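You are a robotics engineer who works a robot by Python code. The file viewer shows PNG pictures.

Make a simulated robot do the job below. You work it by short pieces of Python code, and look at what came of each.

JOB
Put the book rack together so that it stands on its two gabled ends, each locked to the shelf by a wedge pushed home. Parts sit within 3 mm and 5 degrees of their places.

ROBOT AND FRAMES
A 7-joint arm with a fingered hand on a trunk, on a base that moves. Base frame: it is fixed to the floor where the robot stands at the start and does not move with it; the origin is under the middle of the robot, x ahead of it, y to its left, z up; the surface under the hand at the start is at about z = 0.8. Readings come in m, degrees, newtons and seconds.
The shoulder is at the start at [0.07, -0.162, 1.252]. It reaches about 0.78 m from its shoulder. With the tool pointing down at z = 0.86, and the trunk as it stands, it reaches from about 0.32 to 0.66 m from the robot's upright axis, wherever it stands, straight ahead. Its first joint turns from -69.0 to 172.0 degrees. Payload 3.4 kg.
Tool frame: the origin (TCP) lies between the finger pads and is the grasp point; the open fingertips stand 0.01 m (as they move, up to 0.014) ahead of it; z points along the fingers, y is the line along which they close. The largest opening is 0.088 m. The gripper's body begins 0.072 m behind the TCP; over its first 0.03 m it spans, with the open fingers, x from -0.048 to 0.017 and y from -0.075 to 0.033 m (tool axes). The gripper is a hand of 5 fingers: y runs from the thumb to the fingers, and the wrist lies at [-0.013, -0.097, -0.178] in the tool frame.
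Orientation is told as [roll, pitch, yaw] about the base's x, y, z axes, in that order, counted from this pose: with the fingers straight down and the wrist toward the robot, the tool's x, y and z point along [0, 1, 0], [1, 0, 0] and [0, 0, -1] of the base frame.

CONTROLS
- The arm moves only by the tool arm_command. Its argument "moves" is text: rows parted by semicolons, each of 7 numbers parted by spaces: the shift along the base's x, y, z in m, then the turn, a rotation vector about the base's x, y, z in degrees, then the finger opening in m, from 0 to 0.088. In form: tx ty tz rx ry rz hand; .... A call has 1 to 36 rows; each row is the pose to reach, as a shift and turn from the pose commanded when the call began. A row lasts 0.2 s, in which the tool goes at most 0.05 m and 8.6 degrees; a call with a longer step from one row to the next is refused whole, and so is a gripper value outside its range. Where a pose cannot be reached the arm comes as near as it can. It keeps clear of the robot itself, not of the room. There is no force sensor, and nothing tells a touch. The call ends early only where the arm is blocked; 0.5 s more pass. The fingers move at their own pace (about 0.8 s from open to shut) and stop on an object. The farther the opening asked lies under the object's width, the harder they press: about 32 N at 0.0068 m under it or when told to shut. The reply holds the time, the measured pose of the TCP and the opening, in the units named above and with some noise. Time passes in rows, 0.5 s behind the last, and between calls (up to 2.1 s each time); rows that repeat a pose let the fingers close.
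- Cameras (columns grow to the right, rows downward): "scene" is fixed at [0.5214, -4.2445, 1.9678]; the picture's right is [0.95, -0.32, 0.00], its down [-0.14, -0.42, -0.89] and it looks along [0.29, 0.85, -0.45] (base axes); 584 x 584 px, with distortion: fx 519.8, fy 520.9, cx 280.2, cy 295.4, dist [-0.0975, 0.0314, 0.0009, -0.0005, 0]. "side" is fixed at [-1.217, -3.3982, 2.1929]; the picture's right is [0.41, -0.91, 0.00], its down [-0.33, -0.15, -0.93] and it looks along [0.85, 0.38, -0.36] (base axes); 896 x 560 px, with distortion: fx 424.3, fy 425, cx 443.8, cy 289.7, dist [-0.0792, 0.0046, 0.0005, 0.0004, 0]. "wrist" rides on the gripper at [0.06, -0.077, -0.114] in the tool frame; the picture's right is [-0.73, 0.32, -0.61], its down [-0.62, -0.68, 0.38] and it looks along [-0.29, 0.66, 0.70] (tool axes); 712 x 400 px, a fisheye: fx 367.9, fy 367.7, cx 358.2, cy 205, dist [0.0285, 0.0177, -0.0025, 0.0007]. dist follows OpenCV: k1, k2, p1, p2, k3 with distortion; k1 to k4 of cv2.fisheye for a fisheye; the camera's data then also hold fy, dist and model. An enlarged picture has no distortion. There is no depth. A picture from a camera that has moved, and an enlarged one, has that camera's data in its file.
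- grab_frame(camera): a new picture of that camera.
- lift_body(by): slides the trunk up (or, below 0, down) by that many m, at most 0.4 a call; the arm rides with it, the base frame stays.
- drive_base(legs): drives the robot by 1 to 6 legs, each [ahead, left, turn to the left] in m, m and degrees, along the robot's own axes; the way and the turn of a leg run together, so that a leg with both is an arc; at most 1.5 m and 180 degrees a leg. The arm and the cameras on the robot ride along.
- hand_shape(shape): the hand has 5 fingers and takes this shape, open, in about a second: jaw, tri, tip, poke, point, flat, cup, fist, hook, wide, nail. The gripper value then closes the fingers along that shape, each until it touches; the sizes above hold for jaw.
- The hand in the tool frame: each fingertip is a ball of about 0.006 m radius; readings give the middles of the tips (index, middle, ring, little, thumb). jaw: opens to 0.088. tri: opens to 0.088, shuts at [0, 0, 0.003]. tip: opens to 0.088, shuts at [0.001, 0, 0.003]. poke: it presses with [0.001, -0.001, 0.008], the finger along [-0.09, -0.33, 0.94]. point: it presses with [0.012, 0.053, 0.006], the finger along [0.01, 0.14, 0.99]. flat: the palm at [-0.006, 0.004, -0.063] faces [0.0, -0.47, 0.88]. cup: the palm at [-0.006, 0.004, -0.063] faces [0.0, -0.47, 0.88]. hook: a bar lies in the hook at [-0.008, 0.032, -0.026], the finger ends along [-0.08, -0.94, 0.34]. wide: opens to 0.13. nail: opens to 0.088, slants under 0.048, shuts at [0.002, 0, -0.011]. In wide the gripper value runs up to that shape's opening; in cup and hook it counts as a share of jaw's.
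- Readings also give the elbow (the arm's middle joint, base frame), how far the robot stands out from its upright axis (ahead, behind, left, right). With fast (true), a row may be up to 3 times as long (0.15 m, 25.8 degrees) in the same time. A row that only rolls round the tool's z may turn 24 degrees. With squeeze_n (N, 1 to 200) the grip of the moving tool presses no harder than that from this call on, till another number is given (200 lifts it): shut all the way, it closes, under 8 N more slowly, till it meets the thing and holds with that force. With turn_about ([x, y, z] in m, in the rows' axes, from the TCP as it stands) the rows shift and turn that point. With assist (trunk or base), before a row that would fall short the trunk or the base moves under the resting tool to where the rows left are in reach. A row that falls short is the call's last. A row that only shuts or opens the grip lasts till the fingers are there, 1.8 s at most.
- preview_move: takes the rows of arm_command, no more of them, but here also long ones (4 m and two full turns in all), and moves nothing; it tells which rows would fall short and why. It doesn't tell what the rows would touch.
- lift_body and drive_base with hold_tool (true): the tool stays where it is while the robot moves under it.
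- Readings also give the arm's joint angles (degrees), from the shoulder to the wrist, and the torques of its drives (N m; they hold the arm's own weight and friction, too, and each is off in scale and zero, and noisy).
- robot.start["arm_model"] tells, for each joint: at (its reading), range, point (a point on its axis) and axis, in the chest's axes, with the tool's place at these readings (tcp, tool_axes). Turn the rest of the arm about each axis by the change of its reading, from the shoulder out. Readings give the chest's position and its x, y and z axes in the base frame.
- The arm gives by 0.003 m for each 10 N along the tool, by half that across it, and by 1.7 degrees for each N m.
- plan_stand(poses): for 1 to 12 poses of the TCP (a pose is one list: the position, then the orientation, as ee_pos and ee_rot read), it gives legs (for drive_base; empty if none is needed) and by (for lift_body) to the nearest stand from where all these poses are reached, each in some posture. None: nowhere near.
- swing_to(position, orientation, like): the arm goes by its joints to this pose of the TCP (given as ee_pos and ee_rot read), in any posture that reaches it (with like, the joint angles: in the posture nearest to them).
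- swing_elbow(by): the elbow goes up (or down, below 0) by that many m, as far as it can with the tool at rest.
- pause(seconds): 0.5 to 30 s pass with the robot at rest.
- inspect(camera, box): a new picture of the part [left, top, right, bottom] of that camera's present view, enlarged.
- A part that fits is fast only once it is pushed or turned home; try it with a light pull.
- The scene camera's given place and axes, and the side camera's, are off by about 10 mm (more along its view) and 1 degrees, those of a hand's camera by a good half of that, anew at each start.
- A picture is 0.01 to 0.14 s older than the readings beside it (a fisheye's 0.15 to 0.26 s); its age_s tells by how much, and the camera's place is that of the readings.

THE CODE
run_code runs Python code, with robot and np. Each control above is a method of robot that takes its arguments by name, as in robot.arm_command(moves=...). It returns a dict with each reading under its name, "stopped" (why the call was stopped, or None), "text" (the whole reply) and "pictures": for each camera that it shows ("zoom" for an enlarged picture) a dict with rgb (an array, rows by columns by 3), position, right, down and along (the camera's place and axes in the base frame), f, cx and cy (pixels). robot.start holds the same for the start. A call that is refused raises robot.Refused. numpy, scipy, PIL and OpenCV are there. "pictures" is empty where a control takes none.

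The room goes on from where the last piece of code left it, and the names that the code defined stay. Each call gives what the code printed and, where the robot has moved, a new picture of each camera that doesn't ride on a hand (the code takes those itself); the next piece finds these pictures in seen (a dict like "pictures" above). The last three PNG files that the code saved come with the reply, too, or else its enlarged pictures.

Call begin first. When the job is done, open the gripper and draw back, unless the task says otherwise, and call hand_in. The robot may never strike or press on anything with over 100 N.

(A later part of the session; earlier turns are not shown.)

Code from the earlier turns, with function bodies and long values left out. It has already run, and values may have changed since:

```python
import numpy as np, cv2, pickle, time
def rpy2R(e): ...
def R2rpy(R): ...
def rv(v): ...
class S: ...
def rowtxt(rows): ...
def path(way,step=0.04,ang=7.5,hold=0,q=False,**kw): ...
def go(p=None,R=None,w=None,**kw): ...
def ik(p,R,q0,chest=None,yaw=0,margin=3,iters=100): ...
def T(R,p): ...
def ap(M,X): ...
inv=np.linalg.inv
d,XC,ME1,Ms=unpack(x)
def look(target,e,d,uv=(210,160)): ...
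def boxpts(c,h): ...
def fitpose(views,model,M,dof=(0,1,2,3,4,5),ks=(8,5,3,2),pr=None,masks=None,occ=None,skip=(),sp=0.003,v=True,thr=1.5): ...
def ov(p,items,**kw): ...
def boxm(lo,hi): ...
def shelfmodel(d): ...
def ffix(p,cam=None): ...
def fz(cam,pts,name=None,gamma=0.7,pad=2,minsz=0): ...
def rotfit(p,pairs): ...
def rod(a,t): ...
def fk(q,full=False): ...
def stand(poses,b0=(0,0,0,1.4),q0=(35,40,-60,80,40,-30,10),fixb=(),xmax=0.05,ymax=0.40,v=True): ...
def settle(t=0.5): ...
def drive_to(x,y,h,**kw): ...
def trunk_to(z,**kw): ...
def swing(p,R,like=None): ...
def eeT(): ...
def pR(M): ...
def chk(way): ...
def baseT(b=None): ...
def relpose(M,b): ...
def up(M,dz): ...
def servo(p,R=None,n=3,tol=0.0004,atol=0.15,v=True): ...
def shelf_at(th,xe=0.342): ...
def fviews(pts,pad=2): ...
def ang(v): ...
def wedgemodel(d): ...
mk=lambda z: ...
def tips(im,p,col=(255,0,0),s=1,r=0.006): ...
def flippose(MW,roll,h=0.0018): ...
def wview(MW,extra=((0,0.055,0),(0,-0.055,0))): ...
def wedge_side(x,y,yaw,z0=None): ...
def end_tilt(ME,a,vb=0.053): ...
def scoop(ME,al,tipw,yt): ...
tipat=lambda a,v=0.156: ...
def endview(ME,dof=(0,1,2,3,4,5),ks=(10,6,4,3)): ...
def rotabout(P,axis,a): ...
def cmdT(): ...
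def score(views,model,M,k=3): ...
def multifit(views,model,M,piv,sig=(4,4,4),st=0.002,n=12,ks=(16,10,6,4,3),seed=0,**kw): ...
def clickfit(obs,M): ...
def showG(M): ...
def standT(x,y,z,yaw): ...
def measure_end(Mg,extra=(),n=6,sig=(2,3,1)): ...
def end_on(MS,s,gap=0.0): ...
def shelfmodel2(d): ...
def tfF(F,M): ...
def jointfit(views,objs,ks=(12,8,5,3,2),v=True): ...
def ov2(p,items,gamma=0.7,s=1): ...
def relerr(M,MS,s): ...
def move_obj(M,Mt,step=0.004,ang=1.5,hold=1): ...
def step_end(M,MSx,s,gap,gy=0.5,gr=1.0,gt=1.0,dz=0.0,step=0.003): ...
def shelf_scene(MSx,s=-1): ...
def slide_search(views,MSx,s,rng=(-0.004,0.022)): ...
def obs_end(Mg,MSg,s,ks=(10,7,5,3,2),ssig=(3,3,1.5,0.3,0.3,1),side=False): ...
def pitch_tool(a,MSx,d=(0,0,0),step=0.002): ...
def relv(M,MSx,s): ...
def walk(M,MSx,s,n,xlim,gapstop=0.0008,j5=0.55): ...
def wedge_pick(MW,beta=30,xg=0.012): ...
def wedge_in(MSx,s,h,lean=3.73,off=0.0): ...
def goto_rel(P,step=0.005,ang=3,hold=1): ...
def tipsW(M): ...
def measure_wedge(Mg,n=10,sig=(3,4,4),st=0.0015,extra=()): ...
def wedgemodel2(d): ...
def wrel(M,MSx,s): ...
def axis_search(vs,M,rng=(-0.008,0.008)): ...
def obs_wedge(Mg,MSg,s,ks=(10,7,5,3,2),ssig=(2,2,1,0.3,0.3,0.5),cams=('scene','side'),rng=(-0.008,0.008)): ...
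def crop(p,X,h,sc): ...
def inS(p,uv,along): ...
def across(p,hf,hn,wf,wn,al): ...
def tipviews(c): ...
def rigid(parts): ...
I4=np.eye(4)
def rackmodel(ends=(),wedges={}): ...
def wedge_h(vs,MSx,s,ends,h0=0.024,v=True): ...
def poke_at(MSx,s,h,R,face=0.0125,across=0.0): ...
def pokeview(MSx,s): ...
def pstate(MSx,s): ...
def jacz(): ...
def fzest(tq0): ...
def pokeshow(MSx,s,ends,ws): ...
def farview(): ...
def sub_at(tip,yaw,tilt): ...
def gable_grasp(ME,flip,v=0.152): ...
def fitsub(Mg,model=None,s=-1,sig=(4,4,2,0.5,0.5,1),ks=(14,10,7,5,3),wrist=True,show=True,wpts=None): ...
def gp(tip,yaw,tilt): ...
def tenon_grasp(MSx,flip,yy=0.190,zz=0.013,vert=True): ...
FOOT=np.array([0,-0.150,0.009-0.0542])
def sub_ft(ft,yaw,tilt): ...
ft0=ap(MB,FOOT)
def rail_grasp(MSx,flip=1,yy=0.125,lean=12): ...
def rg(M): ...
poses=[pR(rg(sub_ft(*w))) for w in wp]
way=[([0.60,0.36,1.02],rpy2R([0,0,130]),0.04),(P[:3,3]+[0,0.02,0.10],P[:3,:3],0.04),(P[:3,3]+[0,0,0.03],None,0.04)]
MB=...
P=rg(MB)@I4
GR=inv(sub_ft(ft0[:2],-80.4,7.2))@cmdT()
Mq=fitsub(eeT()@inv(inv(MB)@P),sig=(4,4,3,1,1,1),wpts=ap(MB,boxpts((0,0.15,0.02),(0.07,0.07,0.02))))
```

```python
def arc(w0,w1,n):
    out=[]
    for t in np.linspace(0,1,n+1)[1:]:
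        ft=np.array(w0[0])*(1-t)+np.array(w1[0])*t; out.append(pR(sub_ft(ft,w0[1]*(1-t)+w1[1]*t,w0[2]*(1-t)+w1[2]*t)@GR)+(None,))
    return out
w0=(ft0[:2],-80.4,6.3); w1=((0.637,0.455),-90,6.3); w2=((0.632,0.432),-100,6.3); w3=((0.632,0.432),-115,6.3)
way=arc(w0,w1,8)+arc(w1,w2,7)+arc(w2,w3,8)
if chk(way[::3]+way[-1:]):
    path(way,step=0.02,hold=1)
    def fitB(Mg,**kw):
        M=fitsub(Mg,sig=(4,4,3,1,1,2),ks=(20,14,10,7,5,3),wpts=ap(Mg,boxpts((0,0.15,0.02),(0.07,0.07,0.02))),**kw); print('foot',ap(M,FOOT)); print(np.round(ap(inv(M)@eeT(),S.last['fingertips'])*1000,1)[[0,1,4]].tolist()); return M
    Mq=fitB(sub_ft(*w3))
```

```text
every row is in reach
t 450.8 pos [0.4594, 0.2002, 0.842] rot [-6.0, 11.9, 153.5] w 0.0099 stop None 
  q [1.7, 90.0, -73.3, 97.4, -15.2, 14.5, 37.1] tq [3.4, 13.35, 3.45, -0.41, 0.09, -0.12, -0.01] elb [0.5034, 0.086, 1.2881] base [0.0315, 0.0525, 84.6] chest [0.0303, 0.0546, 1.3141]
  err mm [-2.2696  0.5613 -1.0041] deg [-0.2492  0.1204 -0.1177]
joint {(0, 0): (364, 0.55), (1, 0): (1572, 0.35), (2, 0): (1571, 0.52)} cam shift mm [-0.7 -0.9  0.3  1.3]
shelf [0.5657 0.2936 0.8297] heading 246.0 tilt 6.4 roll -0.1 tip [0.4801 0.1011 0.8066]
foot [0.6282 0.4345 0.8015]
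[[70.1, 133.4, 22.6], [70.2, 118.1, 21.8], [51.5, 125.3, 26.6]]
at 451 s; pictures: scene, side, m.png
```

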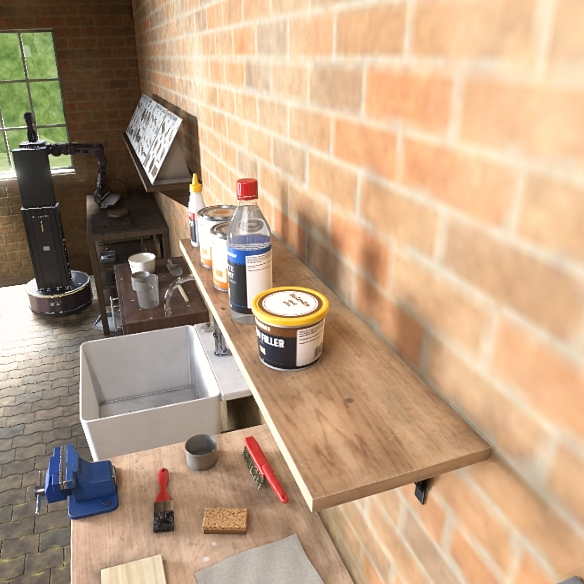

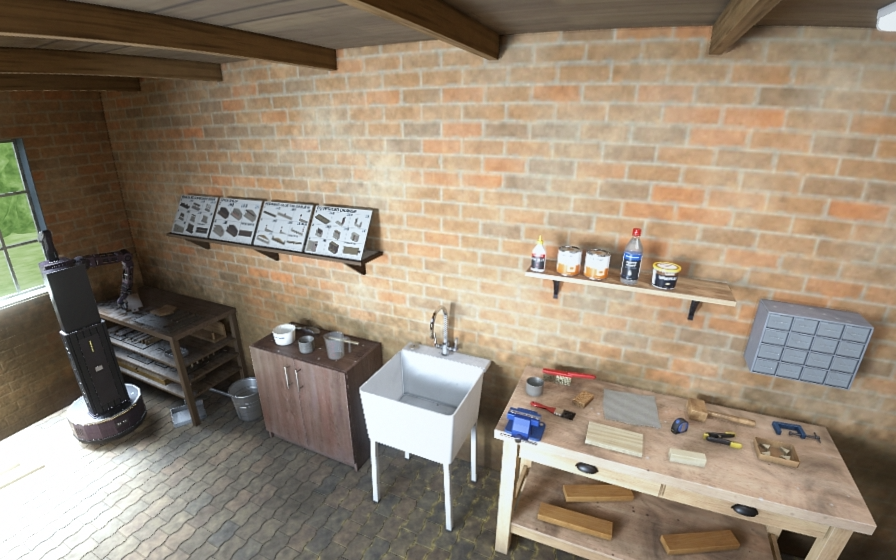

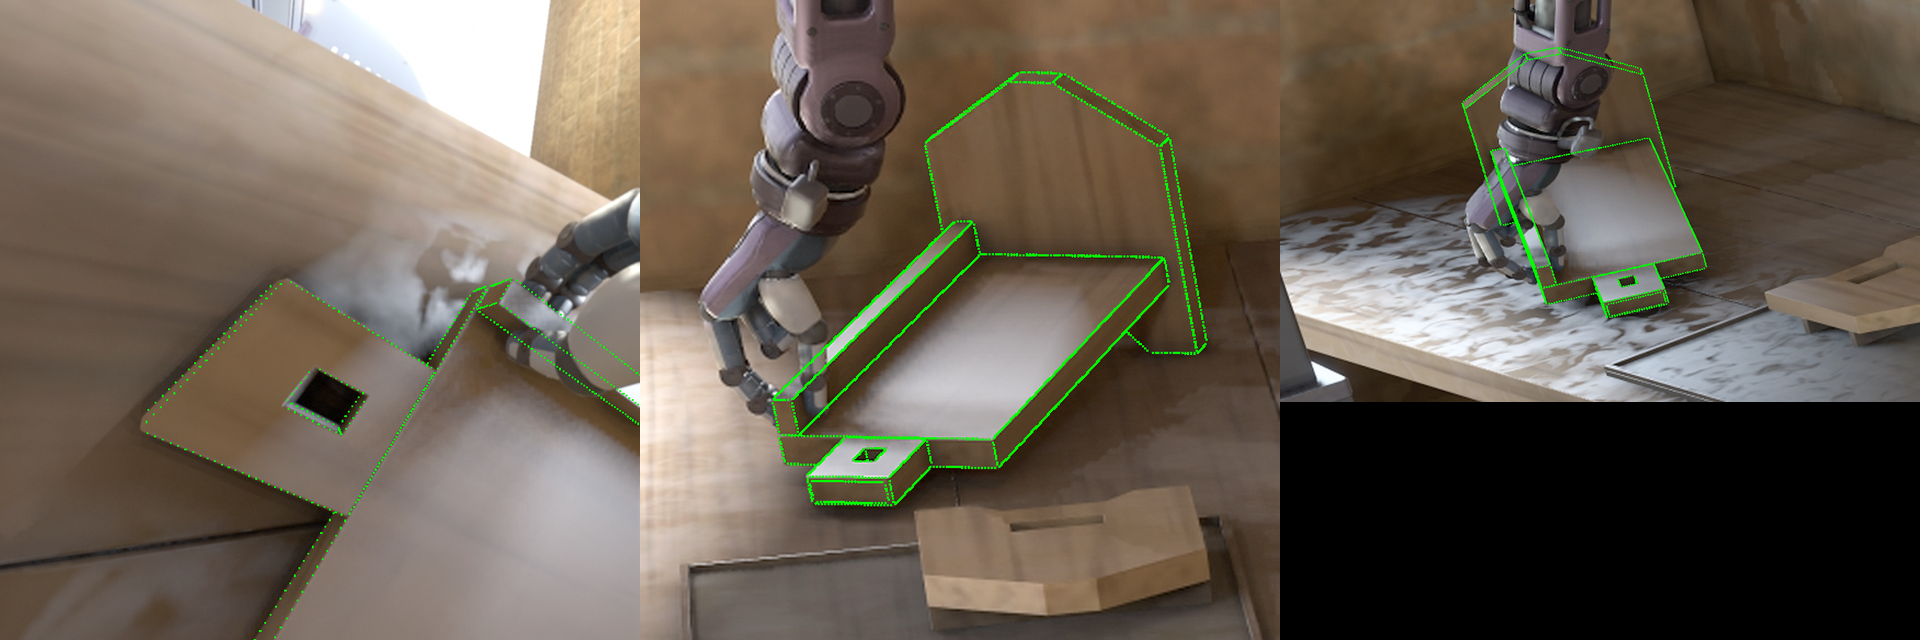

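```python
w4=((0.630,0.436),-150,6.3); w5=((0.626,0.44),-180,6.3); w6=((0.626,0.44),-180,9.4)
way=arc(w3,w4,14)+arc(w4,w5,12)+arc(w5,w6,4)
r=robot.preview_move(moves=rowtxt([(p,R,0.0) for p,R,_ in way])); print(r['text'])
q=np.array(S.last['joint angles'])
for p,R,_ in way[::2]:
    q,e,_p=ik(p,R,q); print(np.round(q),round(e,4))
```

```text
would fall short: row 27, 28, 29, 30 (row 27: joint 5, 7 at its end (1 is at the shoulder); short by 0.005 m and 1.0 degrees; another posture of the arm reaches the last pose; with assist the robot looks for a place from which the rows are in reach)
fingertips at the last pose, as now bent (base frame): [[0.335, 0.506, 0.823], [0.35, 0.506, 0.825], [0.353, 0.503, 0.885], [0.362, 0.503, 0.892], [0.342, 0.488, 0.828]]
[  2.  90. -73.  99. -14.  12.  39.] 0.0
[  6.  89. -75. 103. -33.   6.  62.] 0.0002
[  31.   87.  -99.  106. -104.    3.  139.] 0.0002
[  -6.   84.  -56.  108. -131.   11.  169.] 0.0001
[ -22.   77.  -32.  110. -131.   22.  169.] 0.0001
[ -24.   68.  -21.  110. -132.   33.  168.] 0.0
[ -21.   60.  -16.  110. -135.   43.  169.] 0.0
[ -17.   51.  -12.  109. -138.   52.  169.] 0.0
[ -12.   42.   -9.  107. -143.   59.  169.] 0.0
[  -7.   35.   -6.  104. -148.   65.  169.] 0.0
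[  -3.   28.   -4.  100. -153.   69.  169.] 0.0
[   2.   22.   -1.   96. -159.   72.  169.] 0.0
[   7.   19.    1.   90. -161.   72.  169.] 0.0074
[  10.   19.    1.   85. -161.   70.  169.] 0.016
[  10.   19.   -0.   84. -161.   68.  169.] 0.0209
at 451 s; pictures: scene, side
```

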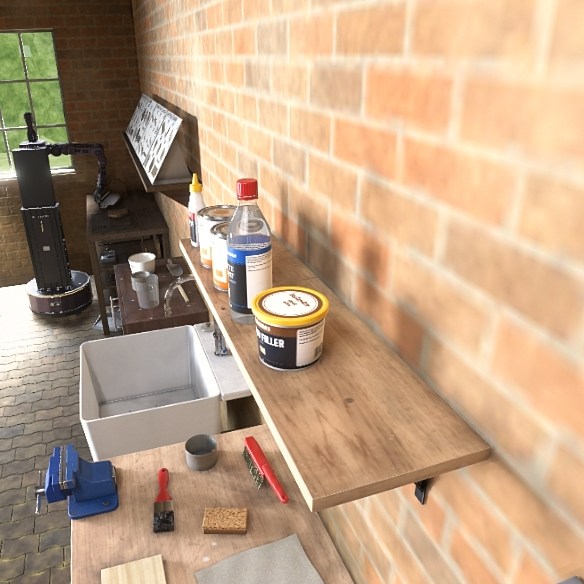

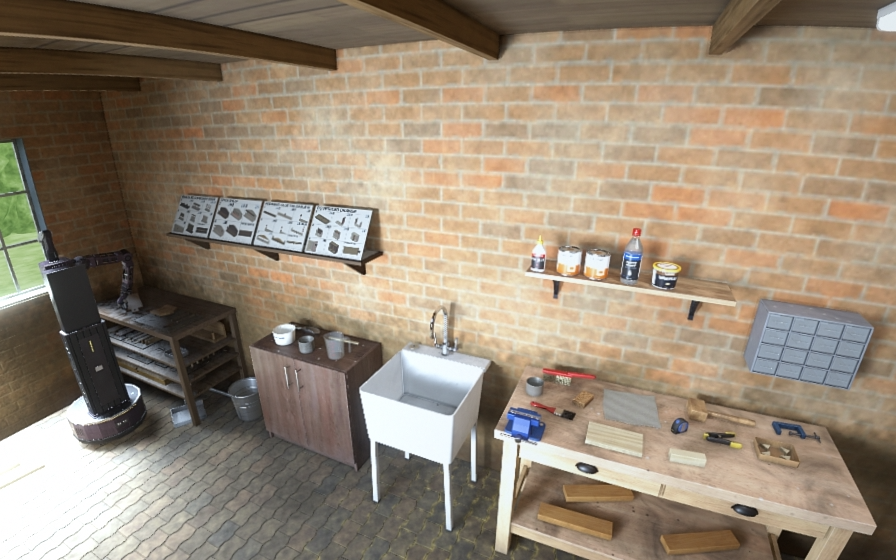

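```python
def wayv(a):
    way=arc(w3,w4,14)+arc(w4,w5,12)+arc(w5,w6,4); out=[]
    for i,(p,R,_) in enumerate(way):
        out.append((p,R@rv([0,a*min(1,(i+1)/2),0]),None))
    return out
for a in (-6,-4,-3,-2,2,3,4,5,6):
    q=np.array(S.last['joint angles']); Qs=[]
    for p,R,_ in wayv(a):
        q,e,_p=ik(p,R,q); Qs.append(q)
    Qs=np.array(Qs); print(a,np.round(Qs[:10,4]),np.round(Qs[-1]),round(e,4),robot.preview_move(moves=rowtxt([(p,R,0.0) for p,R,_ in wayv(a)]))['text'].split('\n')[0][:50])
```

```text
-6 [  5.  42.  70. 126. 155. 161. 161. 161. 161. 161.] [  73.   45. -144.   81.  161.   25.  -50.] 0.0802 every row is in reach
-4 [-2. 17. 25. 24. 23. 24. 25. 26. 27. 27.] [ 20.  39. -40.  86.  20. -62.  26.] 0.0001 every row is in reach
-3 [-5.  5.  3.  3.  7.  9. 11. 12. 14. 15.] [ 40.  49. -76.  86.  29. -53.  48.] 0.0001 every row is in reach
-2 [ -9.  -6. -14. -33. -22. -17. -13. -10.  -8.  -6.] [  72.   45. -127.   86.   32.  -38.   78.] 0.0001 every row is in reach
2 [ -19.  -30.  -40.  -58.  -82. -106. -122. -127. -127. -127.] [  10.   19.    0.   83. -161.   68.  169.] 0.0183 would fall short: row 29, 30 (row 29: joint 5, 7 a
3 [ -21.  -33.  -43.  -58.  -77.  -98. -114. -124. -125. -125.] [  10.   18.    1.   83. -161.   68.  169.] 0.0158 would fall short: row 30 (row 30: joint 5, 7 at it
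4 [ -23.  -36.  -45.  -57.  -73.  -91. -106. -117. -122. -123.] [  10.   18.    2.   83. -161.   68.  169.] 0.0133 every row is in reach
5 [ -25.  -38.  -46.  -57.  -70.  -85. -100. -111. -119. -121.] [  10.   17.    2.   83. -161.   69.  169.] 0.0108 every row is in reach
6 [ -26.  -40.  -47.  -57.  -68.  -81.  -94. -106. -114. -119.] [  10.   17.    3.   83. -161.   69.  169.] 0.0084 every row is in reach
at 451 s; pictures: scene, side
```

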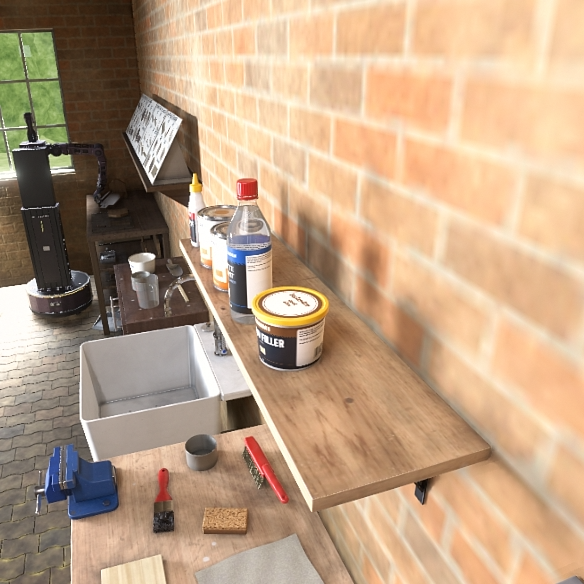

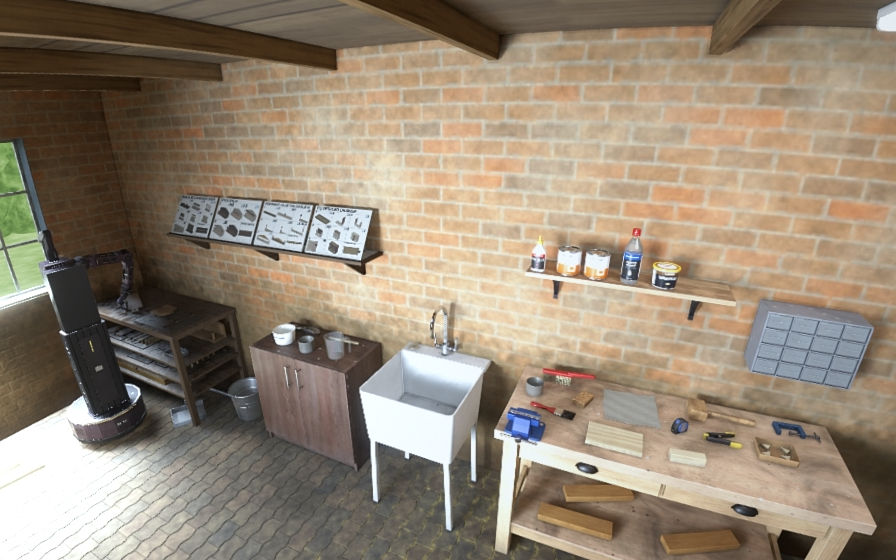

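```python
way=wayv(-3.2)
path(way[:7],step=0.02,q=True); print(S.last['joint angles'])
if not S.bad:
    path(way[7:14],step=0.02,hold=1)
    Mq=fitB(sub_ft(*w4))
```

```text
[27.4, 84.6, -93.4, 109.9, 8.9, -10.9, 29.1]
t 455.1 pos [0.3566, 0.3425, 0.8432] rot [-9.3, 11.8, 118.9] w 0.0099 stop None 
  q [37.7, 74.6, -93.7, 111.8, 16.9, -30.4, 40.7] tq [4.84, 7.55, 4.01, 2.9, -0.15, 0.35, 0.07] elb [0.4896, 0.1462, 1.2243] base [0.0315, 0.0525, 84.6] chest [0.0309, 0.0566, 1.3135]
  err mm [-0.5966 -0.8583  0.1959] deg [-0.0012  0.2034  0.3031]
joint {(0, 0): (387, 0.55), (1, 0): (1608, 0.48), (2, 0): (1617, 0.34)} cam shift mm [-0.2 -2.7 -0.6 -0.1]
shelf [0.4974 0.3614 0.8299] heading 212.4 tilt 6.4 roll -0.2 tip [0.3195 0.2486 0.8065]
foot [0.6275 0.4441 0.8018]
[[68.2, 132.9, 23.0], [70.4, 118.1, 23.3], [50.3, 126.2, 27.8]]
at 455 s; pictures: scene, side, m.png
```

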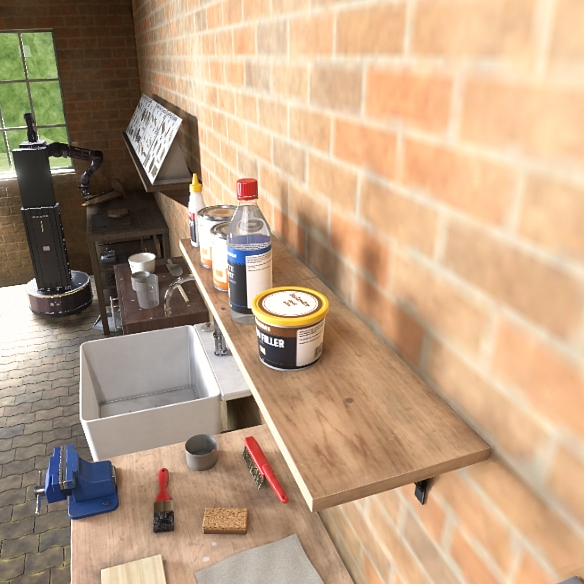

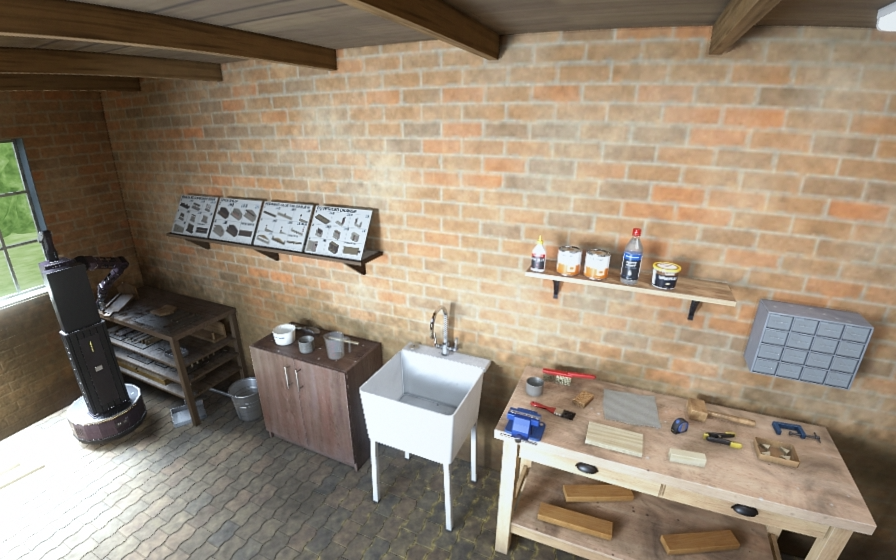

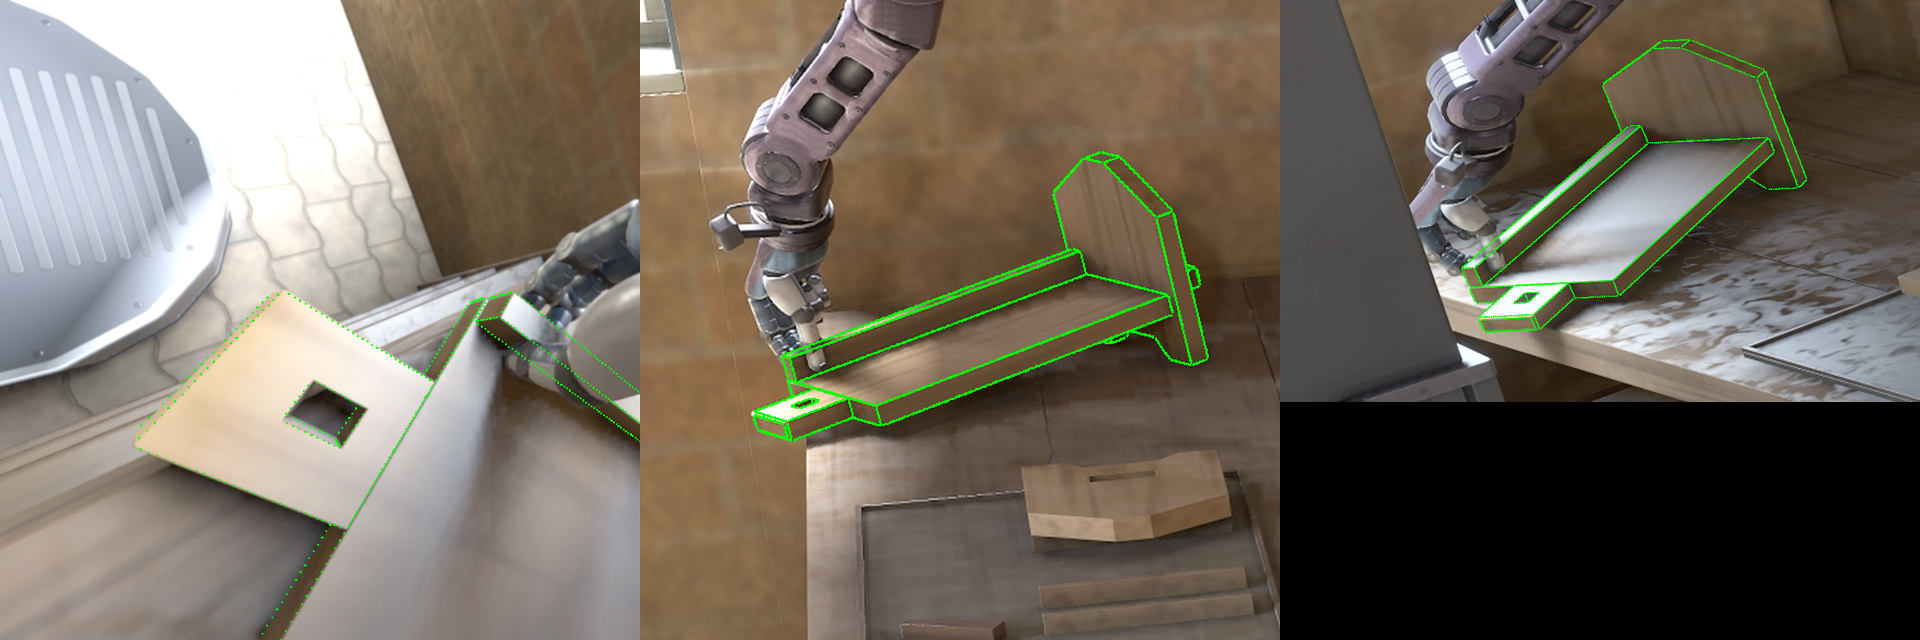

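```python
GR=inv(sub_ft(ap(Mq,FOOT)[:2],-147.6,6.4))@cmdT()
w4=(ap(Mq,FOOT)[:2],-147.6,6.4); w5=((0.626,0.453),-180,6.8)
way=arc(w4,w5,13)
if chk(way[::3]+way[-1:]):
    path(way,step=0.02,hold=1)
    Mq=fitB(sub_ft(*w5))
```

```text
every row is in reach
t 458.2 pos [0.3438, 0.5117, 0.8424] rot [-9.9, 11.9, 86.2] w 0.0099 stop None 
  q [48.1, 49.5, -83.7, 85.1, 34.6, -51.0, 50.6] tq [11.29, 4.66, 5.69, 1.81, -0.26, 0.34, -0.02] elb [0.4268, 0.2536, 1.1665] base [0.0315, 0.0525, 84.6] chest [0.0293, 0.056, 1.3152]
  err mm [ 0.2691 -1.0898  1.3669] deg [-0.031  -0.0071  0.1265]
joint {(0, 0): (397, 0.61), (1, 0): (1701, 0.38), (2, 0): (1115, 0.24)} cam shift mm [-0.5 -2.1 -0.5 -0.4]
shelf [0.4728 0.452  0.829 ] heading 179.9 tilt 6.5 roll -0.2 tip [0.2621 0.4524 0.8054]
foot [0.627  0.4518 0.8011]
[[68.2, 132.9, 23.3], [70.4, 118.1, 23.7], [50.3, 126.3, 28.2]]
at 458 s; pictures: scene, side, m.png
```

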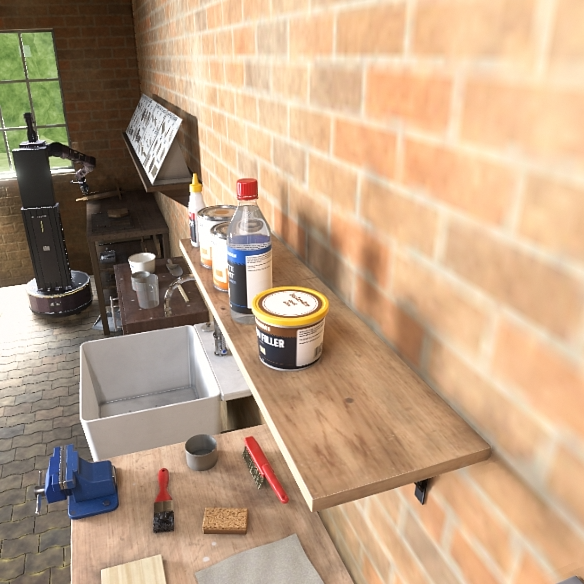

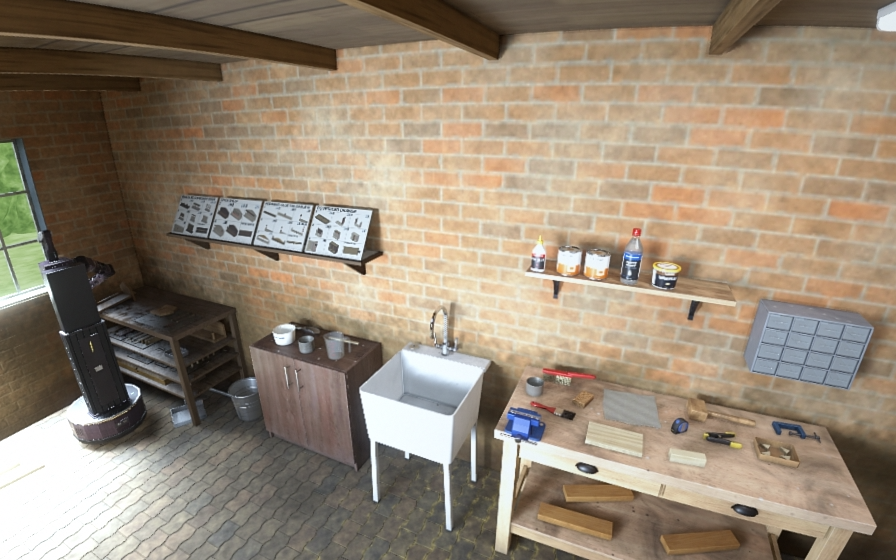

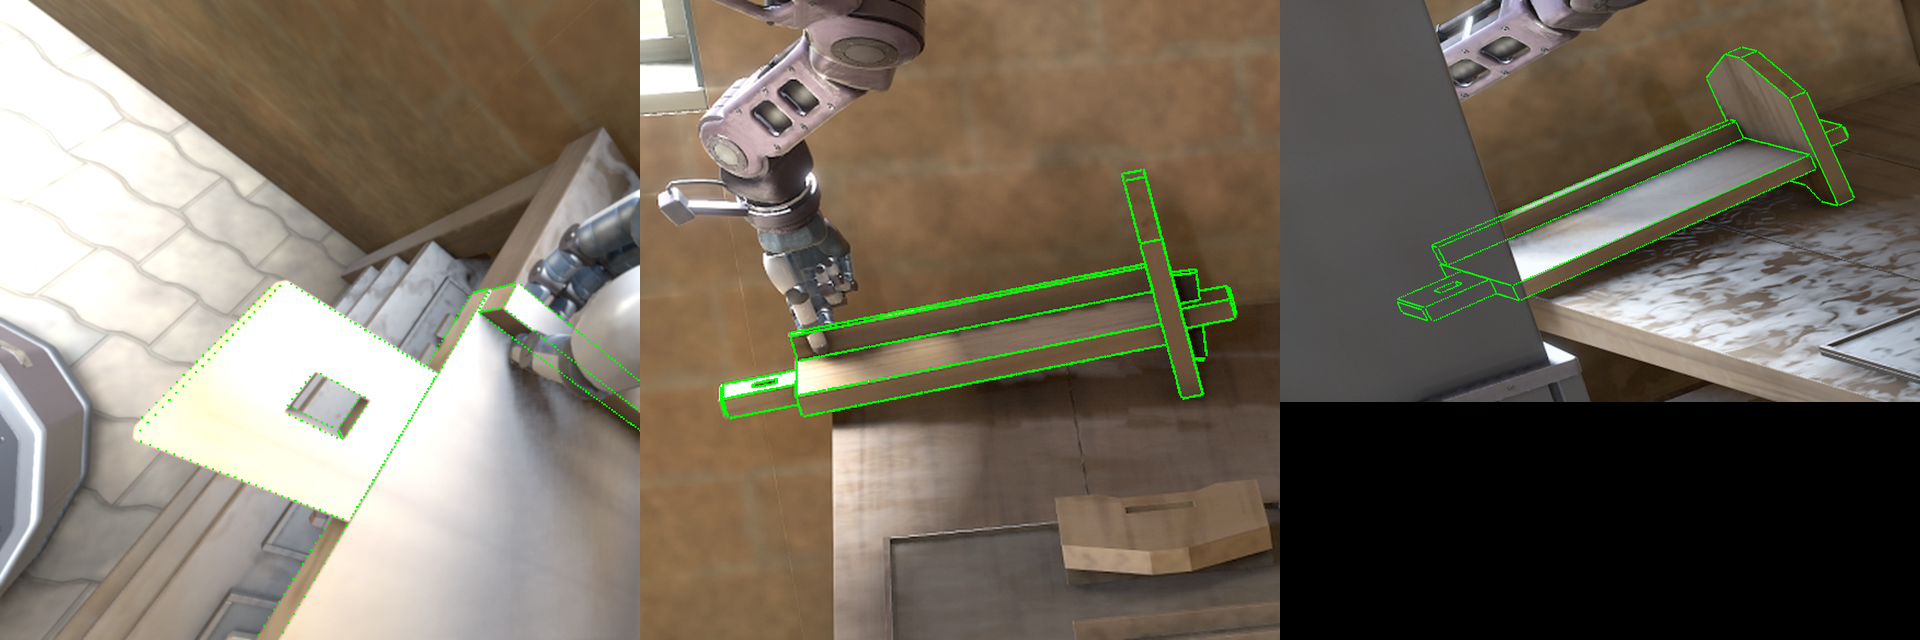

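```python
GR=inv(sub_ft(ap(Mq,FOOT)[:2],-180,6.5))@cmdT(); ftq=ap(Mq,FOOT)[:2]
path(arc((ftq,-180,6.5),(ftq,-180,9.4),6),hold=1)
for w in (0.008,0.014,0.02,0.04): go(w=w,hold=1,q=True)
go(S.p+[0,0,0.05],step=0.012,hold=1)
MC=fitB(sub_ft(ftq,-180,9.3))
```

```text
t 459.9 pos [0.3419, 0.5144, 0.8287] rot [-12.9, 11.7, 85.6] w 0.0105 stop None 
  q [47.0, 46.6, -84.1, 82.0, 30.8, -52.1, 51.9] tq [10.11, 2.13, 3.93, 1.57, 0.05, 0.44, 0.05] elb [0.4184, 0.2601, 1.1561] base [0.0315, 0.0525, 84.6] chest [0.0301, 0.0564, 1.314]
  err mm [0.0315 1.6102 2.0591] deg [-0.0482 -0.0505  0.1381]
t 465.2 pos [0.3426, 0.5121, 0.8775] rot [-12.9, 11.8, 85.6] w 0.0389 stop None 
  q [51.9, 51.6, -84.4, 91.8, 34.7, -58.4, 51.5] tq [10.03, 3.92, 4.87, 0.97, -0.21, -0.07, -0.01] elb [0.4316, 0.2568, 1.1836] base [0.0315, 0.0525, 84.6] chest [0.03, 0.0572, 1.3135]
  err mm [ 0.7315 -0.6898  0.8591] deg [-0.1479 -0.0427  0.1382]
joint {(0, 0): (456, 0.58), (1, 0): (1621, 0.51), (2, 0): (1126, 0.27)} cam shift mm [ 2.  -1.8  2.9 -0.6]
shelf [0.4718 0.4525 0.8247] heading 179.4 tilt 9.2 roll -0.0 tip [0.2624 0.4546 0.7912]
foot [0.6271 0.451  0.8042]
[[83.4, 125.2, 63.9], [82.5, 111.6, 64.3], [31.1, 119.8, 76.0]]
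at 465 s; pictures: scene, side, m.png
```

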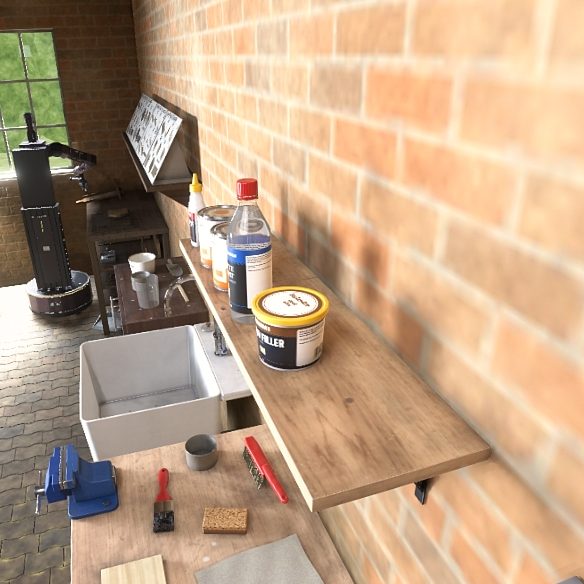

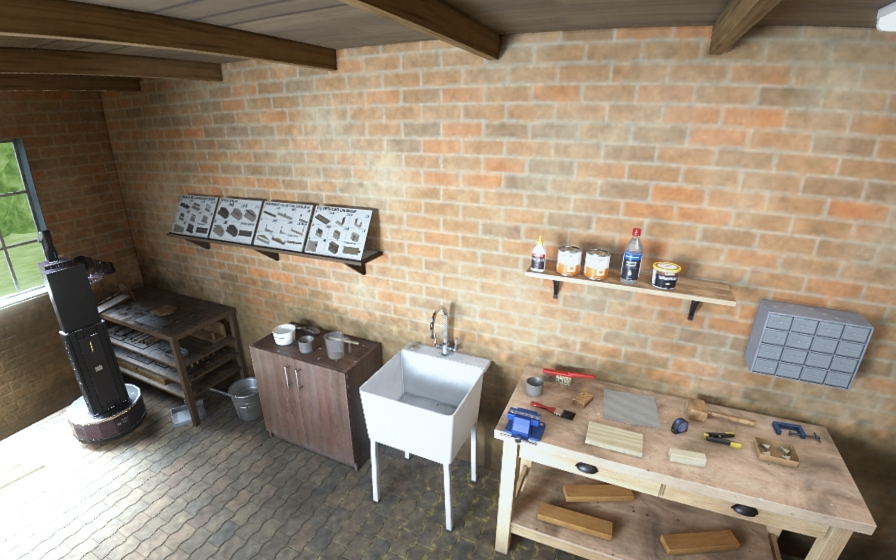

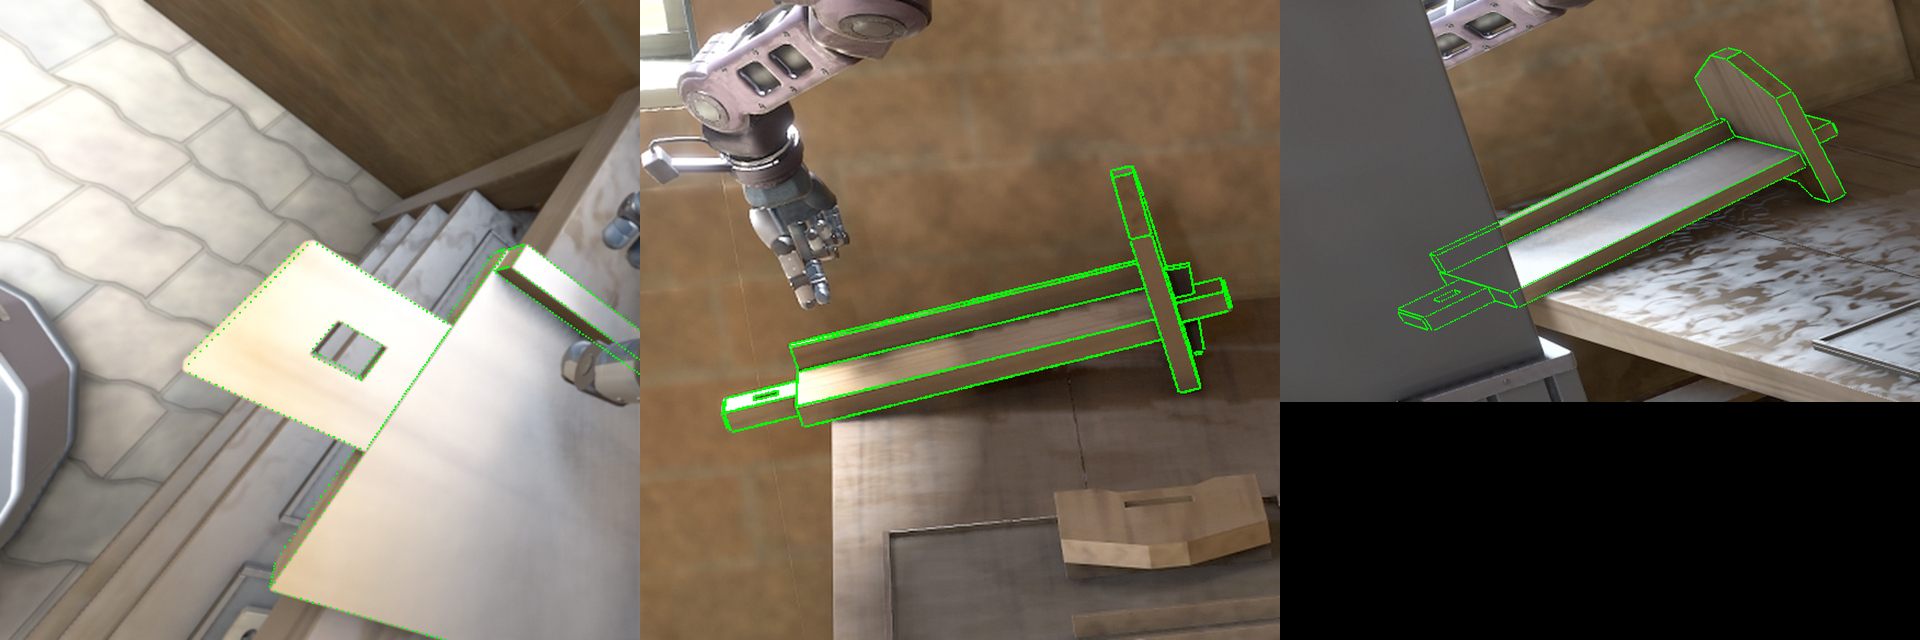

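```python
MC=sub_ft((0.627,0.451),179.6,9.25)
print(ME1)
def tipw(ME,a,v=0.156,n=0.0148): return ap(end_tilt(ME,a),[0,v,n])
def scoop_seq(ME):
    P0=scoop(ME,30,ap(ME,[0,0.19,0.0165]),0.029); P1=scoop(ME,30,ap(ME,[0,0.155,0.0165]),0.029)
    P2=scoop(ME,30,tipw(ME,30),0.015)
    G=inv(end_tilt(ME,30))@P2
    return [P0,P1,P2]+[end_tilt(ME,a)@G for a in (50,70,90)]
seq=scoop_seq(ME1)
for P in seq: print(np.round(P[:3,3],3),np.round(R2rpy(P[:3,:3])))
poses=[pR(P) for P in seq]
for b0,q0 in [((0.04,-0.228,58,1.42),(-14,45,12,60,88,-49,84)),((0.04,0.0,10,1.42),(20,60,-40,70,40,-50,100)),((0.04,0.15,-10,1.42),(20,60,-40,70,40,-50,100)),((0.04,0.0,30,1.42),(0,60,-40,70,-40,50,-100)),((0.04,0.1,0,1.42),(40,60,-60,70,-130,50,-80))]:
    stand(poses,b0,q0)
```

```text
[[ 1.     -0.0061  0.      0.5896]
 [-0.0061 -1.      0.     -0.0485]
 [ 0.      0.     -1.      0.8321]
 [ 0.      0.      0.      1.    ]]
[ 0.59  -0.227  0.842] [ -0.  60. -90.]
[ 0.591 -0.192  0.842] [ -0.  60. -90.]
[ 0.591 -0.185  0.893] [ -0.  60. -90.]
[ 0.591 -0.147  0.933] [  0.  40. -90.]
[ 0.591 -0.098  0.958] [  0.  20. -90.]
[ 0.592 -0.043  0.964] [  0.   0. -90.]
base [ 0.007 -0.13  37.477  1.373] cost 13.17 margin [84. 45. 25. 31. 64. -6. 15.]
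[[  18.   45.  -22.   33.   90.  -58.   80.]
 [  20.   46.  -32.   39.   93.  -54.   88.]
 [  19.   59.  -46.   59.  100.  -49.  103.]
 [  43.   62.  -71.   76.   77.  -60.  140.]
 [  67.   49.  -98.   72.   75.  -77.  157.]
 [  76.   22. -122.   45.   90.  -87.  155.]]
base [ 0.012 -0.05  21.757  1.322] cost 12.14 margin [81. 36. 10. 33. 56. -2. 18.]
[[  39.   48.  -61.   35.  108.  -59.   79.]
 [  41.   49.  -66.   43.  107.  -55.   87.]
 [  47.   58.  -75.   60.  108.  -53.   98.]
 [  70.   56.  -98.   77.   87.  -61.  134.]
 [  87.   39. -121.   76.   87.  -72.  152.]
 [  89.   13. -137.   57.  100.  -83.  154.]]
base [ 0.012 -0.05  21.717  1.322] cost 12.14 margin [81. 36. 10. 33. 56. -2. 18.]
[[  40.   48.  -62.   35.  108.  -59.   79.]
 [  41.   49.  -66.   43.  107.  -55.   87.]
 [  47.   58.  -75.   60.  108.  -53.   98.]
 [  70.   56.  -98.   77.   87.  -61.  134.]
 [  87.   39. -121.   76.   87.  -72.  152.]
 [  89.   13. -137.   57.  100.  -83.  154.]]
base [ 0.05  -0.12  28.564  1.332] cost 8.76 margin [81. 36.  9. 53. 64. -2. 91.]
[[  32.   61.  -71.   64.  -69.   41.  -81.]
 [  36.   59.  -75.   67.  -74.   39.  -74.]
 [  44.   66.  -82.   79.  -77.   39.  -63.]
 [  69.   61. -101.   91. -100.   58.  -28.]
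 [  88.   40. -124.   86.  -93.   71.  -13.]
 [  89.   13. -138.   62.  -76.   83.  -16.]]
base [ 0.05  -0.119 28.478  1.332] cost 8.77 margin [81. 36.  9. 53. 64. -2. 91.]
[[  32.   61.  -71.   64.  -69.   41.  -81.]
 [  36.   59.  -75.   67.  -74.   39.  -74.]
 [  44.   66.  -82.   79.  -77.   39.  -63.]
 [  69.   61. -101.   91. -100.   58.  -28.]
 [  88.   40. -124.   86.  -93.   71.  -13.]
 [  89.   13. -138.   62.  -76.   83.  -16.]]
at 465 s; pictures: none, as the robot has not moved
```

```python
go([0.36,0.30,1.05],rpy2R([0,0,70]),step=0.03)
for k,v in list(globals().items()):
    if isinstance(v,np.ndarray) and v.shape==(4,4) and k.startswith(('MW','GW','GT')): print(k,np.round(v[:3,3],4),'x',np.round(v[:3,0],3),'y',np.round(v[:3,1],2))
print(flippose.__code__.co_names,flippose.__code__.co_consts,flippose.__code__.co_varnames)
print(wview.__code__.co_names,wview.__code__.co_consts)
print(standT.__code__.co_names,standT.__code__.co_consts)
import dis
for f in (flippose,goto_rel): print(f.__name__,' '.join(str(i.argrepr or i.opname[:6]) for i in dis.get_instructions(f) if i.opname not in ('PUSH_NULL','RESUME','PRECALL')))
```

```text
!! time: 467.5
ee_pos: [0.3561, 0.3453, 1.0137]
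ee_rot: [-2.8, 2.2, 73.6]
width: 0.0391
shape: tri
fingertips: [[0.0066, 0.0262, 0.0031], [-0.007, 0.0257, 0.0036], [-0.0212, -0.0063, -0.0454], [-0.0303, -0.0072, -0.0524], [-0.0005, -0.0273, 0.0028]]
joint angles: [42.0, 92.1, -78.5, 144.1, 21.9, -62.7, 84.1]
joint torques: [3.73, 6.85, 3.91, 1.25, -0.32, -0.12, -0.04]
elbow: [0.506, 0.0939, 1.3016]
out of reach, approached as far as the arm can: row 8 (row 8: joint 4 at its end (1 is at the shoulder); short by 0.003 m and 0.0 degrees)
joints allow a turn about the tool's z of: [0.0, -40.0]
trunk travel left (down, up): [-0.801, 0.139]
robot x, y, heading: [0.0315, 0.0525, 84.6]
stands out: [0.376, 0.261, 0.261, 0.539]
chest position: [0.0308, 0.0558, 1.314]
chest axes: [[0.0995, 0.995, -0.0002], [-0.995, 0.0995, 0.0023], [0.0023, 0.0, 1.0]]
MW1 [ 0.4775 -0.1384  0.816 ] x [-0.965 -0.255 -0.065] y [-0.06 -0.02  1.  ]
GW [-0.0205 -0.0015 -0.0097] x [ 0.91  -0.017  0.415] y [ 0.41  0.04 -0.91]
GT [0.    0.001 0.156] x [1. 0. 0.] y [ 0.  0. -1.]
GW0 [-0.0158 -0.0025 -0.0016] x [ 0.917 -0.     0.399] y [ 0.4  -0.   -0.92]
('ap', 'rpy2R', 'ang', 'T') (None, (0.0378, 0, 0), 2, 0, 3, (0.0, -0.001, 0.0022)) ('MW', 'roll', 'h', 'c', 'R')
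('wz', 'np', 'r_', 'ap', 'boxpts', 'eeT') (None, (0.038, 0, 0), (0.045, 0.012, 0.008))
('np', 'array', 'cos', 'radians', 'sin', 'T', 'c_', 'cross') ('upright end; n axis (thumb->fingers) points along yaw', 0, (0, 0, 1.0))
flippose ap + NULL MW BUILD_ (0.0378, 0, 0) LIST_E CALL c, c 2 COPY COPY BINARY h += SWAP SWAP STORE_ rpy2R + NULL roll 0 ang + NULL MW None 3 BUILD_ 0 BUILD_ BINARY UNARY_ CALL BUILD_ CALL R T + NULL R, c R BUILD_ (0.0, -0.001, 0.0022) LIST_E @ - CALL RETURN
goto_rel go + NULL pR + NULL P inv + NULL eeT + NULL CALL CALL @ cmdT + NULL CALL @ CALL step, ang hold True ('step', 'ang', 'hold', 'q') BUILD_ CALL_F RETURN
at 467 s; pictures: scene, side
```

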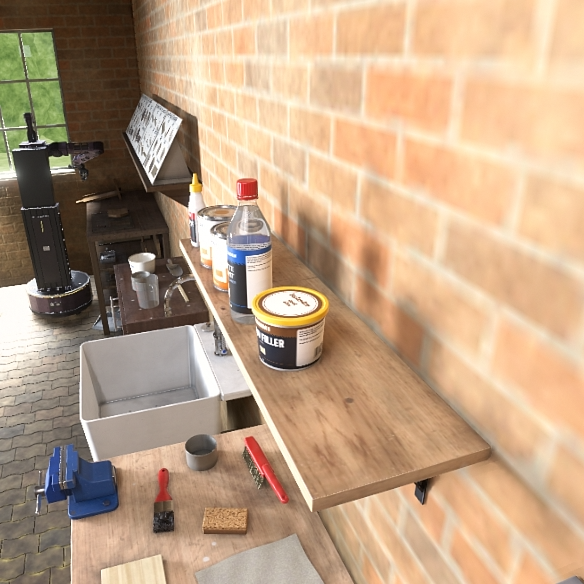

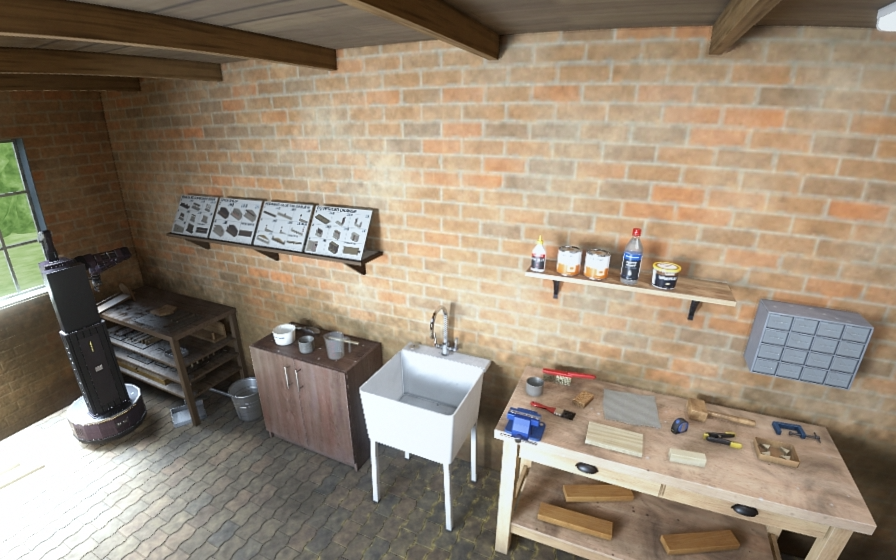

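```python
MW2=T(rv([0,0,153.4]),[0.482,-0.398,0.8114])
Pa=flippose(MW2,-40)
def flipend(c,yaw,roll=40): 
    R=rpy2R([roll,-2,yaw]); return T(R,[c[0],c[1],0.819])
CW=(0.445,-0.355)
poses=[pR(up(Pa,0.06)),pR(Pa),(Pa[:3,3]+[0,0.01,0.03],rpy2R([0,0,-6])),pR(flipend(CW,15)),pR(up(flipend(CW,15),0.06))]
for p,R in poses: print(p,R2rpy(R))
for b0,q0 in [((-0.11,-0.62,71,1.33),(20,40,-30,70,-30,-40,90)),((-0.1,-0.4,30,1.33),(20,40,-30,70,30,-40,40)),((-0.1,-0.3,0,1.33),(20,40,-30,70,30,-40,40))]:
    b,Q=stand(poses,b0,q0)
```

```text
[ 0.4497 -0.3803  0.8749] [-40.    0.  -26.6]
[ 0.4497 -0.3803  0.8149] [-40.    0.  -26.6]
[ 0.4497 -0.3703  0.8449] [ 0.  0. -6.]
[ 0.445 -0.355  0.819] [40. -2. 15.]
[ 0.445 -0.355  0.879] [40. -2. 15.]
base [-0.194 -0.396 64.03   1.272] cost 41.12 margin [ 14.  63.  46.  41. 106.  -6.  57.]
[[  59.   64. -101.   59.   58.  -87.   87.]
 [  41.   54.  -76.   43.   46.  -83.   81.]
 [   0.   84.  -49.   87.   29.  -42.  115.]
 [ -30.   64.   -8.   62.   19.   18.  105.]
 [ -52.   69.   11.   73.   22.   16.  107.]]
base [-0.195 -0.31  57.934  1.269] cost 21.89 margin [ 62.  37.  55.  48.  96.   1. 129.]
[[ 31.  14.  58.  67. -68. -75.  17.]
 [ 20.  25.  33.  52. -44. -80.  37.]
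 [ 10.  14.  65.  88.  -2. -68.  -3.]
 [ 14.  29.  92.  50.  40. -80. -43.]
 [ -4.  30.  69.  66.  65. -73. -20.]]
base [-0.278 -0.176 18.011  1.005] cost 67.34 margin [ 63.  36. 111. -32. 104.  -3. 141.]
[[ 86.  14. -23.  13. -26. -84.  21.]
 [ 84.  13. -36.   5. -14. -76.  28.]
 [107.  22. -16. -30.  13. -41.  -6.]
 [ 80.  37.  14.   4.  45. -75. -31.]
 [ 82.  38.  -3.  13.  60. -80. -22.]]
at 467 s; pictures: none, as the robot has not moved
```

```python
for ye in (-26.6,-10):
    poses=[pR(up(Pa,0.05)),pR(Pa),(Pa[:3,3]+[0,0.01,0.03],rpy2R([0,0,(ye-26.6)/2])),pR(flipend(CW,ye)),pR(up(flipend(CW,ye),0.05))]
    print('end yaw',ye)
    for b0,q0 in [((-0.12,-0.19,29,1.33),(20,50,-30,70,0,-50,70)),((-0.1,-0.4,45,1.35),(0,60,-30,70,20,-50,90)),((-0.05,-0.25,20,1.35),(0,60,-30,70,20,-50,90))]:
        b,Q=stand(poses,b0,q0)
```

```text
end yaw -26.6
base [-0.197 -0.066 37.715  1.272] cost 8.1 margin [ 33.  68.  63.  35. 113.  14.  69.]
[[ 46.  66. -84.  54.  38. -67.  68.]
 [ 37.  55. -72.  37.  32. -60.  64.]
 [ 11.  79. -53.  66.  43. -30.  88.]
 [-14.  65. -25.  48.  35.  16. 103.]
 [-33.  72.  -9.  62.  51.  12.  92.]]
base [-0.197 -0.066 37.721  1.272] cost 8.11 margin [ 33.  68.  63.  35. 113.  14.  69.]
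[[ 46.  66. -84.  54.  38. -67.  68.]
 [ 37.  55. -72.  37.  32. -60.  64.]
 [ 11.  79. -53.  66.  43. -30.  88.]
 [-14.  65. -25.  48.  35.  16. 103.]
 [-33.  72.  -9.  62.  51.  12.  92.]]
base [-0.197 -0.066 37.712  1.272] cost 8.1 margin [ 33.  68.  63.  35. 113.  14.  69.]
[[ 46.  66. -84.  54.  38. -67.  68.]
 [ 37.  55. -72.  37.  32. -60.  64.]
 [ 11.  79. -53.  66.  43. -30.  88.]
 [-14.  65. -25.  48.  35.  16. 103.]
 [-33.  72.  -9.  62.  51.  12.  92.]]
end yaw -10
base [-0.221 -0.189 47.298  1.266] cost 16.38 margin [ 28.  65.  53.  37. 118.   7.  66.]
[[ 53.  65. -94.  55.  46. -74.  73.]
 [ 41.  55. -77.  39.  39. -69.  69.]
 [  9.  82. -54.  74.  38. -33.  97.]
 [-19.  66. -21.  51.  28.  19. 106.]
 [-38.  75.  -8.  64.  44.  17.  98.]]
base [-0.221 -0.189 47.304  1.266] cost 16.38 margin [ 28.  65.  53.  37. 118.   7.  66.]
[[ 53.  65. -94.  55.  46. -74.  73.]
 [ 41.  55. -77.  39.  39. -69.  69.]
 [  9.  82. -54.  74.  38. -33.  97.]
 [-19.  66. -21.  51.  28.  19. 106.]
 [-38.  75.  -8.  64.  44.  17.  98.]]
base [-0.221 -0.189 47.297  1.266] cost 16.38 margin [ 28.  65.  53.  37. 118.   7.  66.]
[[ 53.  65. -94.  55.  46. -74.  73.]
 [ 41.  55. -77.  39.  39. -69.  69.]
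 [  9.  82. -54.  74.  38. -33.  97.]
 [-19.  66. -21.  51.  28.  19. 106.]
 [-38.  75.  -8.  64.  44.  17.  98.]]
at 467 s; pictures: none, as the robot has not moved
```

```python
drive_to(-0.195,-0.066,84.6)
drive_to(-0.195,-0.066,37.7)
r=robot.hand_shape(shape='tip'); S.last=r; S.w=0.088
trunk_to(1.275)
swing(Pa[:3,3]+[-0.02,0.03,0.14],Pa[:3,:3],like=[50,75,-90,70,45,-65,72])
if abs(S.last['robot x, y, heading'][2]-37.7)>2: print('heading off')
```

```text
t 470.5 pos [0.1281, 0.2278, 1.0132] rot [-2.8, 2.3, 73.3] w 0.0391 stop None 
  q [42.0, 92.0, -78.4, 144.1, 22.0, -62.8, 84.1] tq [3.43, 6.95, 3.59, 1.48, -0.38, -0.01, 0.02] elb [0.2757, -0.0237, 1.3034] base [-0.2045, -0.0592, 84.0] chest [-0.2, -0.0605, 1.3144]
t 473.7 pos [0.2433, -0.1134, 1.0137] rot [-2.8, 2.3, 26.1] w 0.0391 stop None 
  q [42.0, 92.0, -78.4, 144.1, 22.0, -62.8, 84.1] tq [3.43, 6.95, 3.66, 1.36, -0.39, -0.02, 0.0] elb [0.1588, -0.3955, 1.304] base [-0.1991, -0.0677, 36.8] chest [-0.1907, -0.0702, 1.3136]
t 479.5 pos [0.4299, -0.3513, 0.9553] rot [-40.0, 0.2, -26.7] w 0.0827 stop None 
  q [85.8, 76.1, -122.7, 82.6, 45.2, -81.2, 75.4] tq [7.55, 1.18, 4.15, -1.12, -0.45, -0.41, -0.02] elb [0.2127, -0.3296, 1.2563] base [-0.1991, -0.0677, 36.8] chest [-0.1909, -0.0687, 1.2777]
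at 479 s; pictures: scene, side
```

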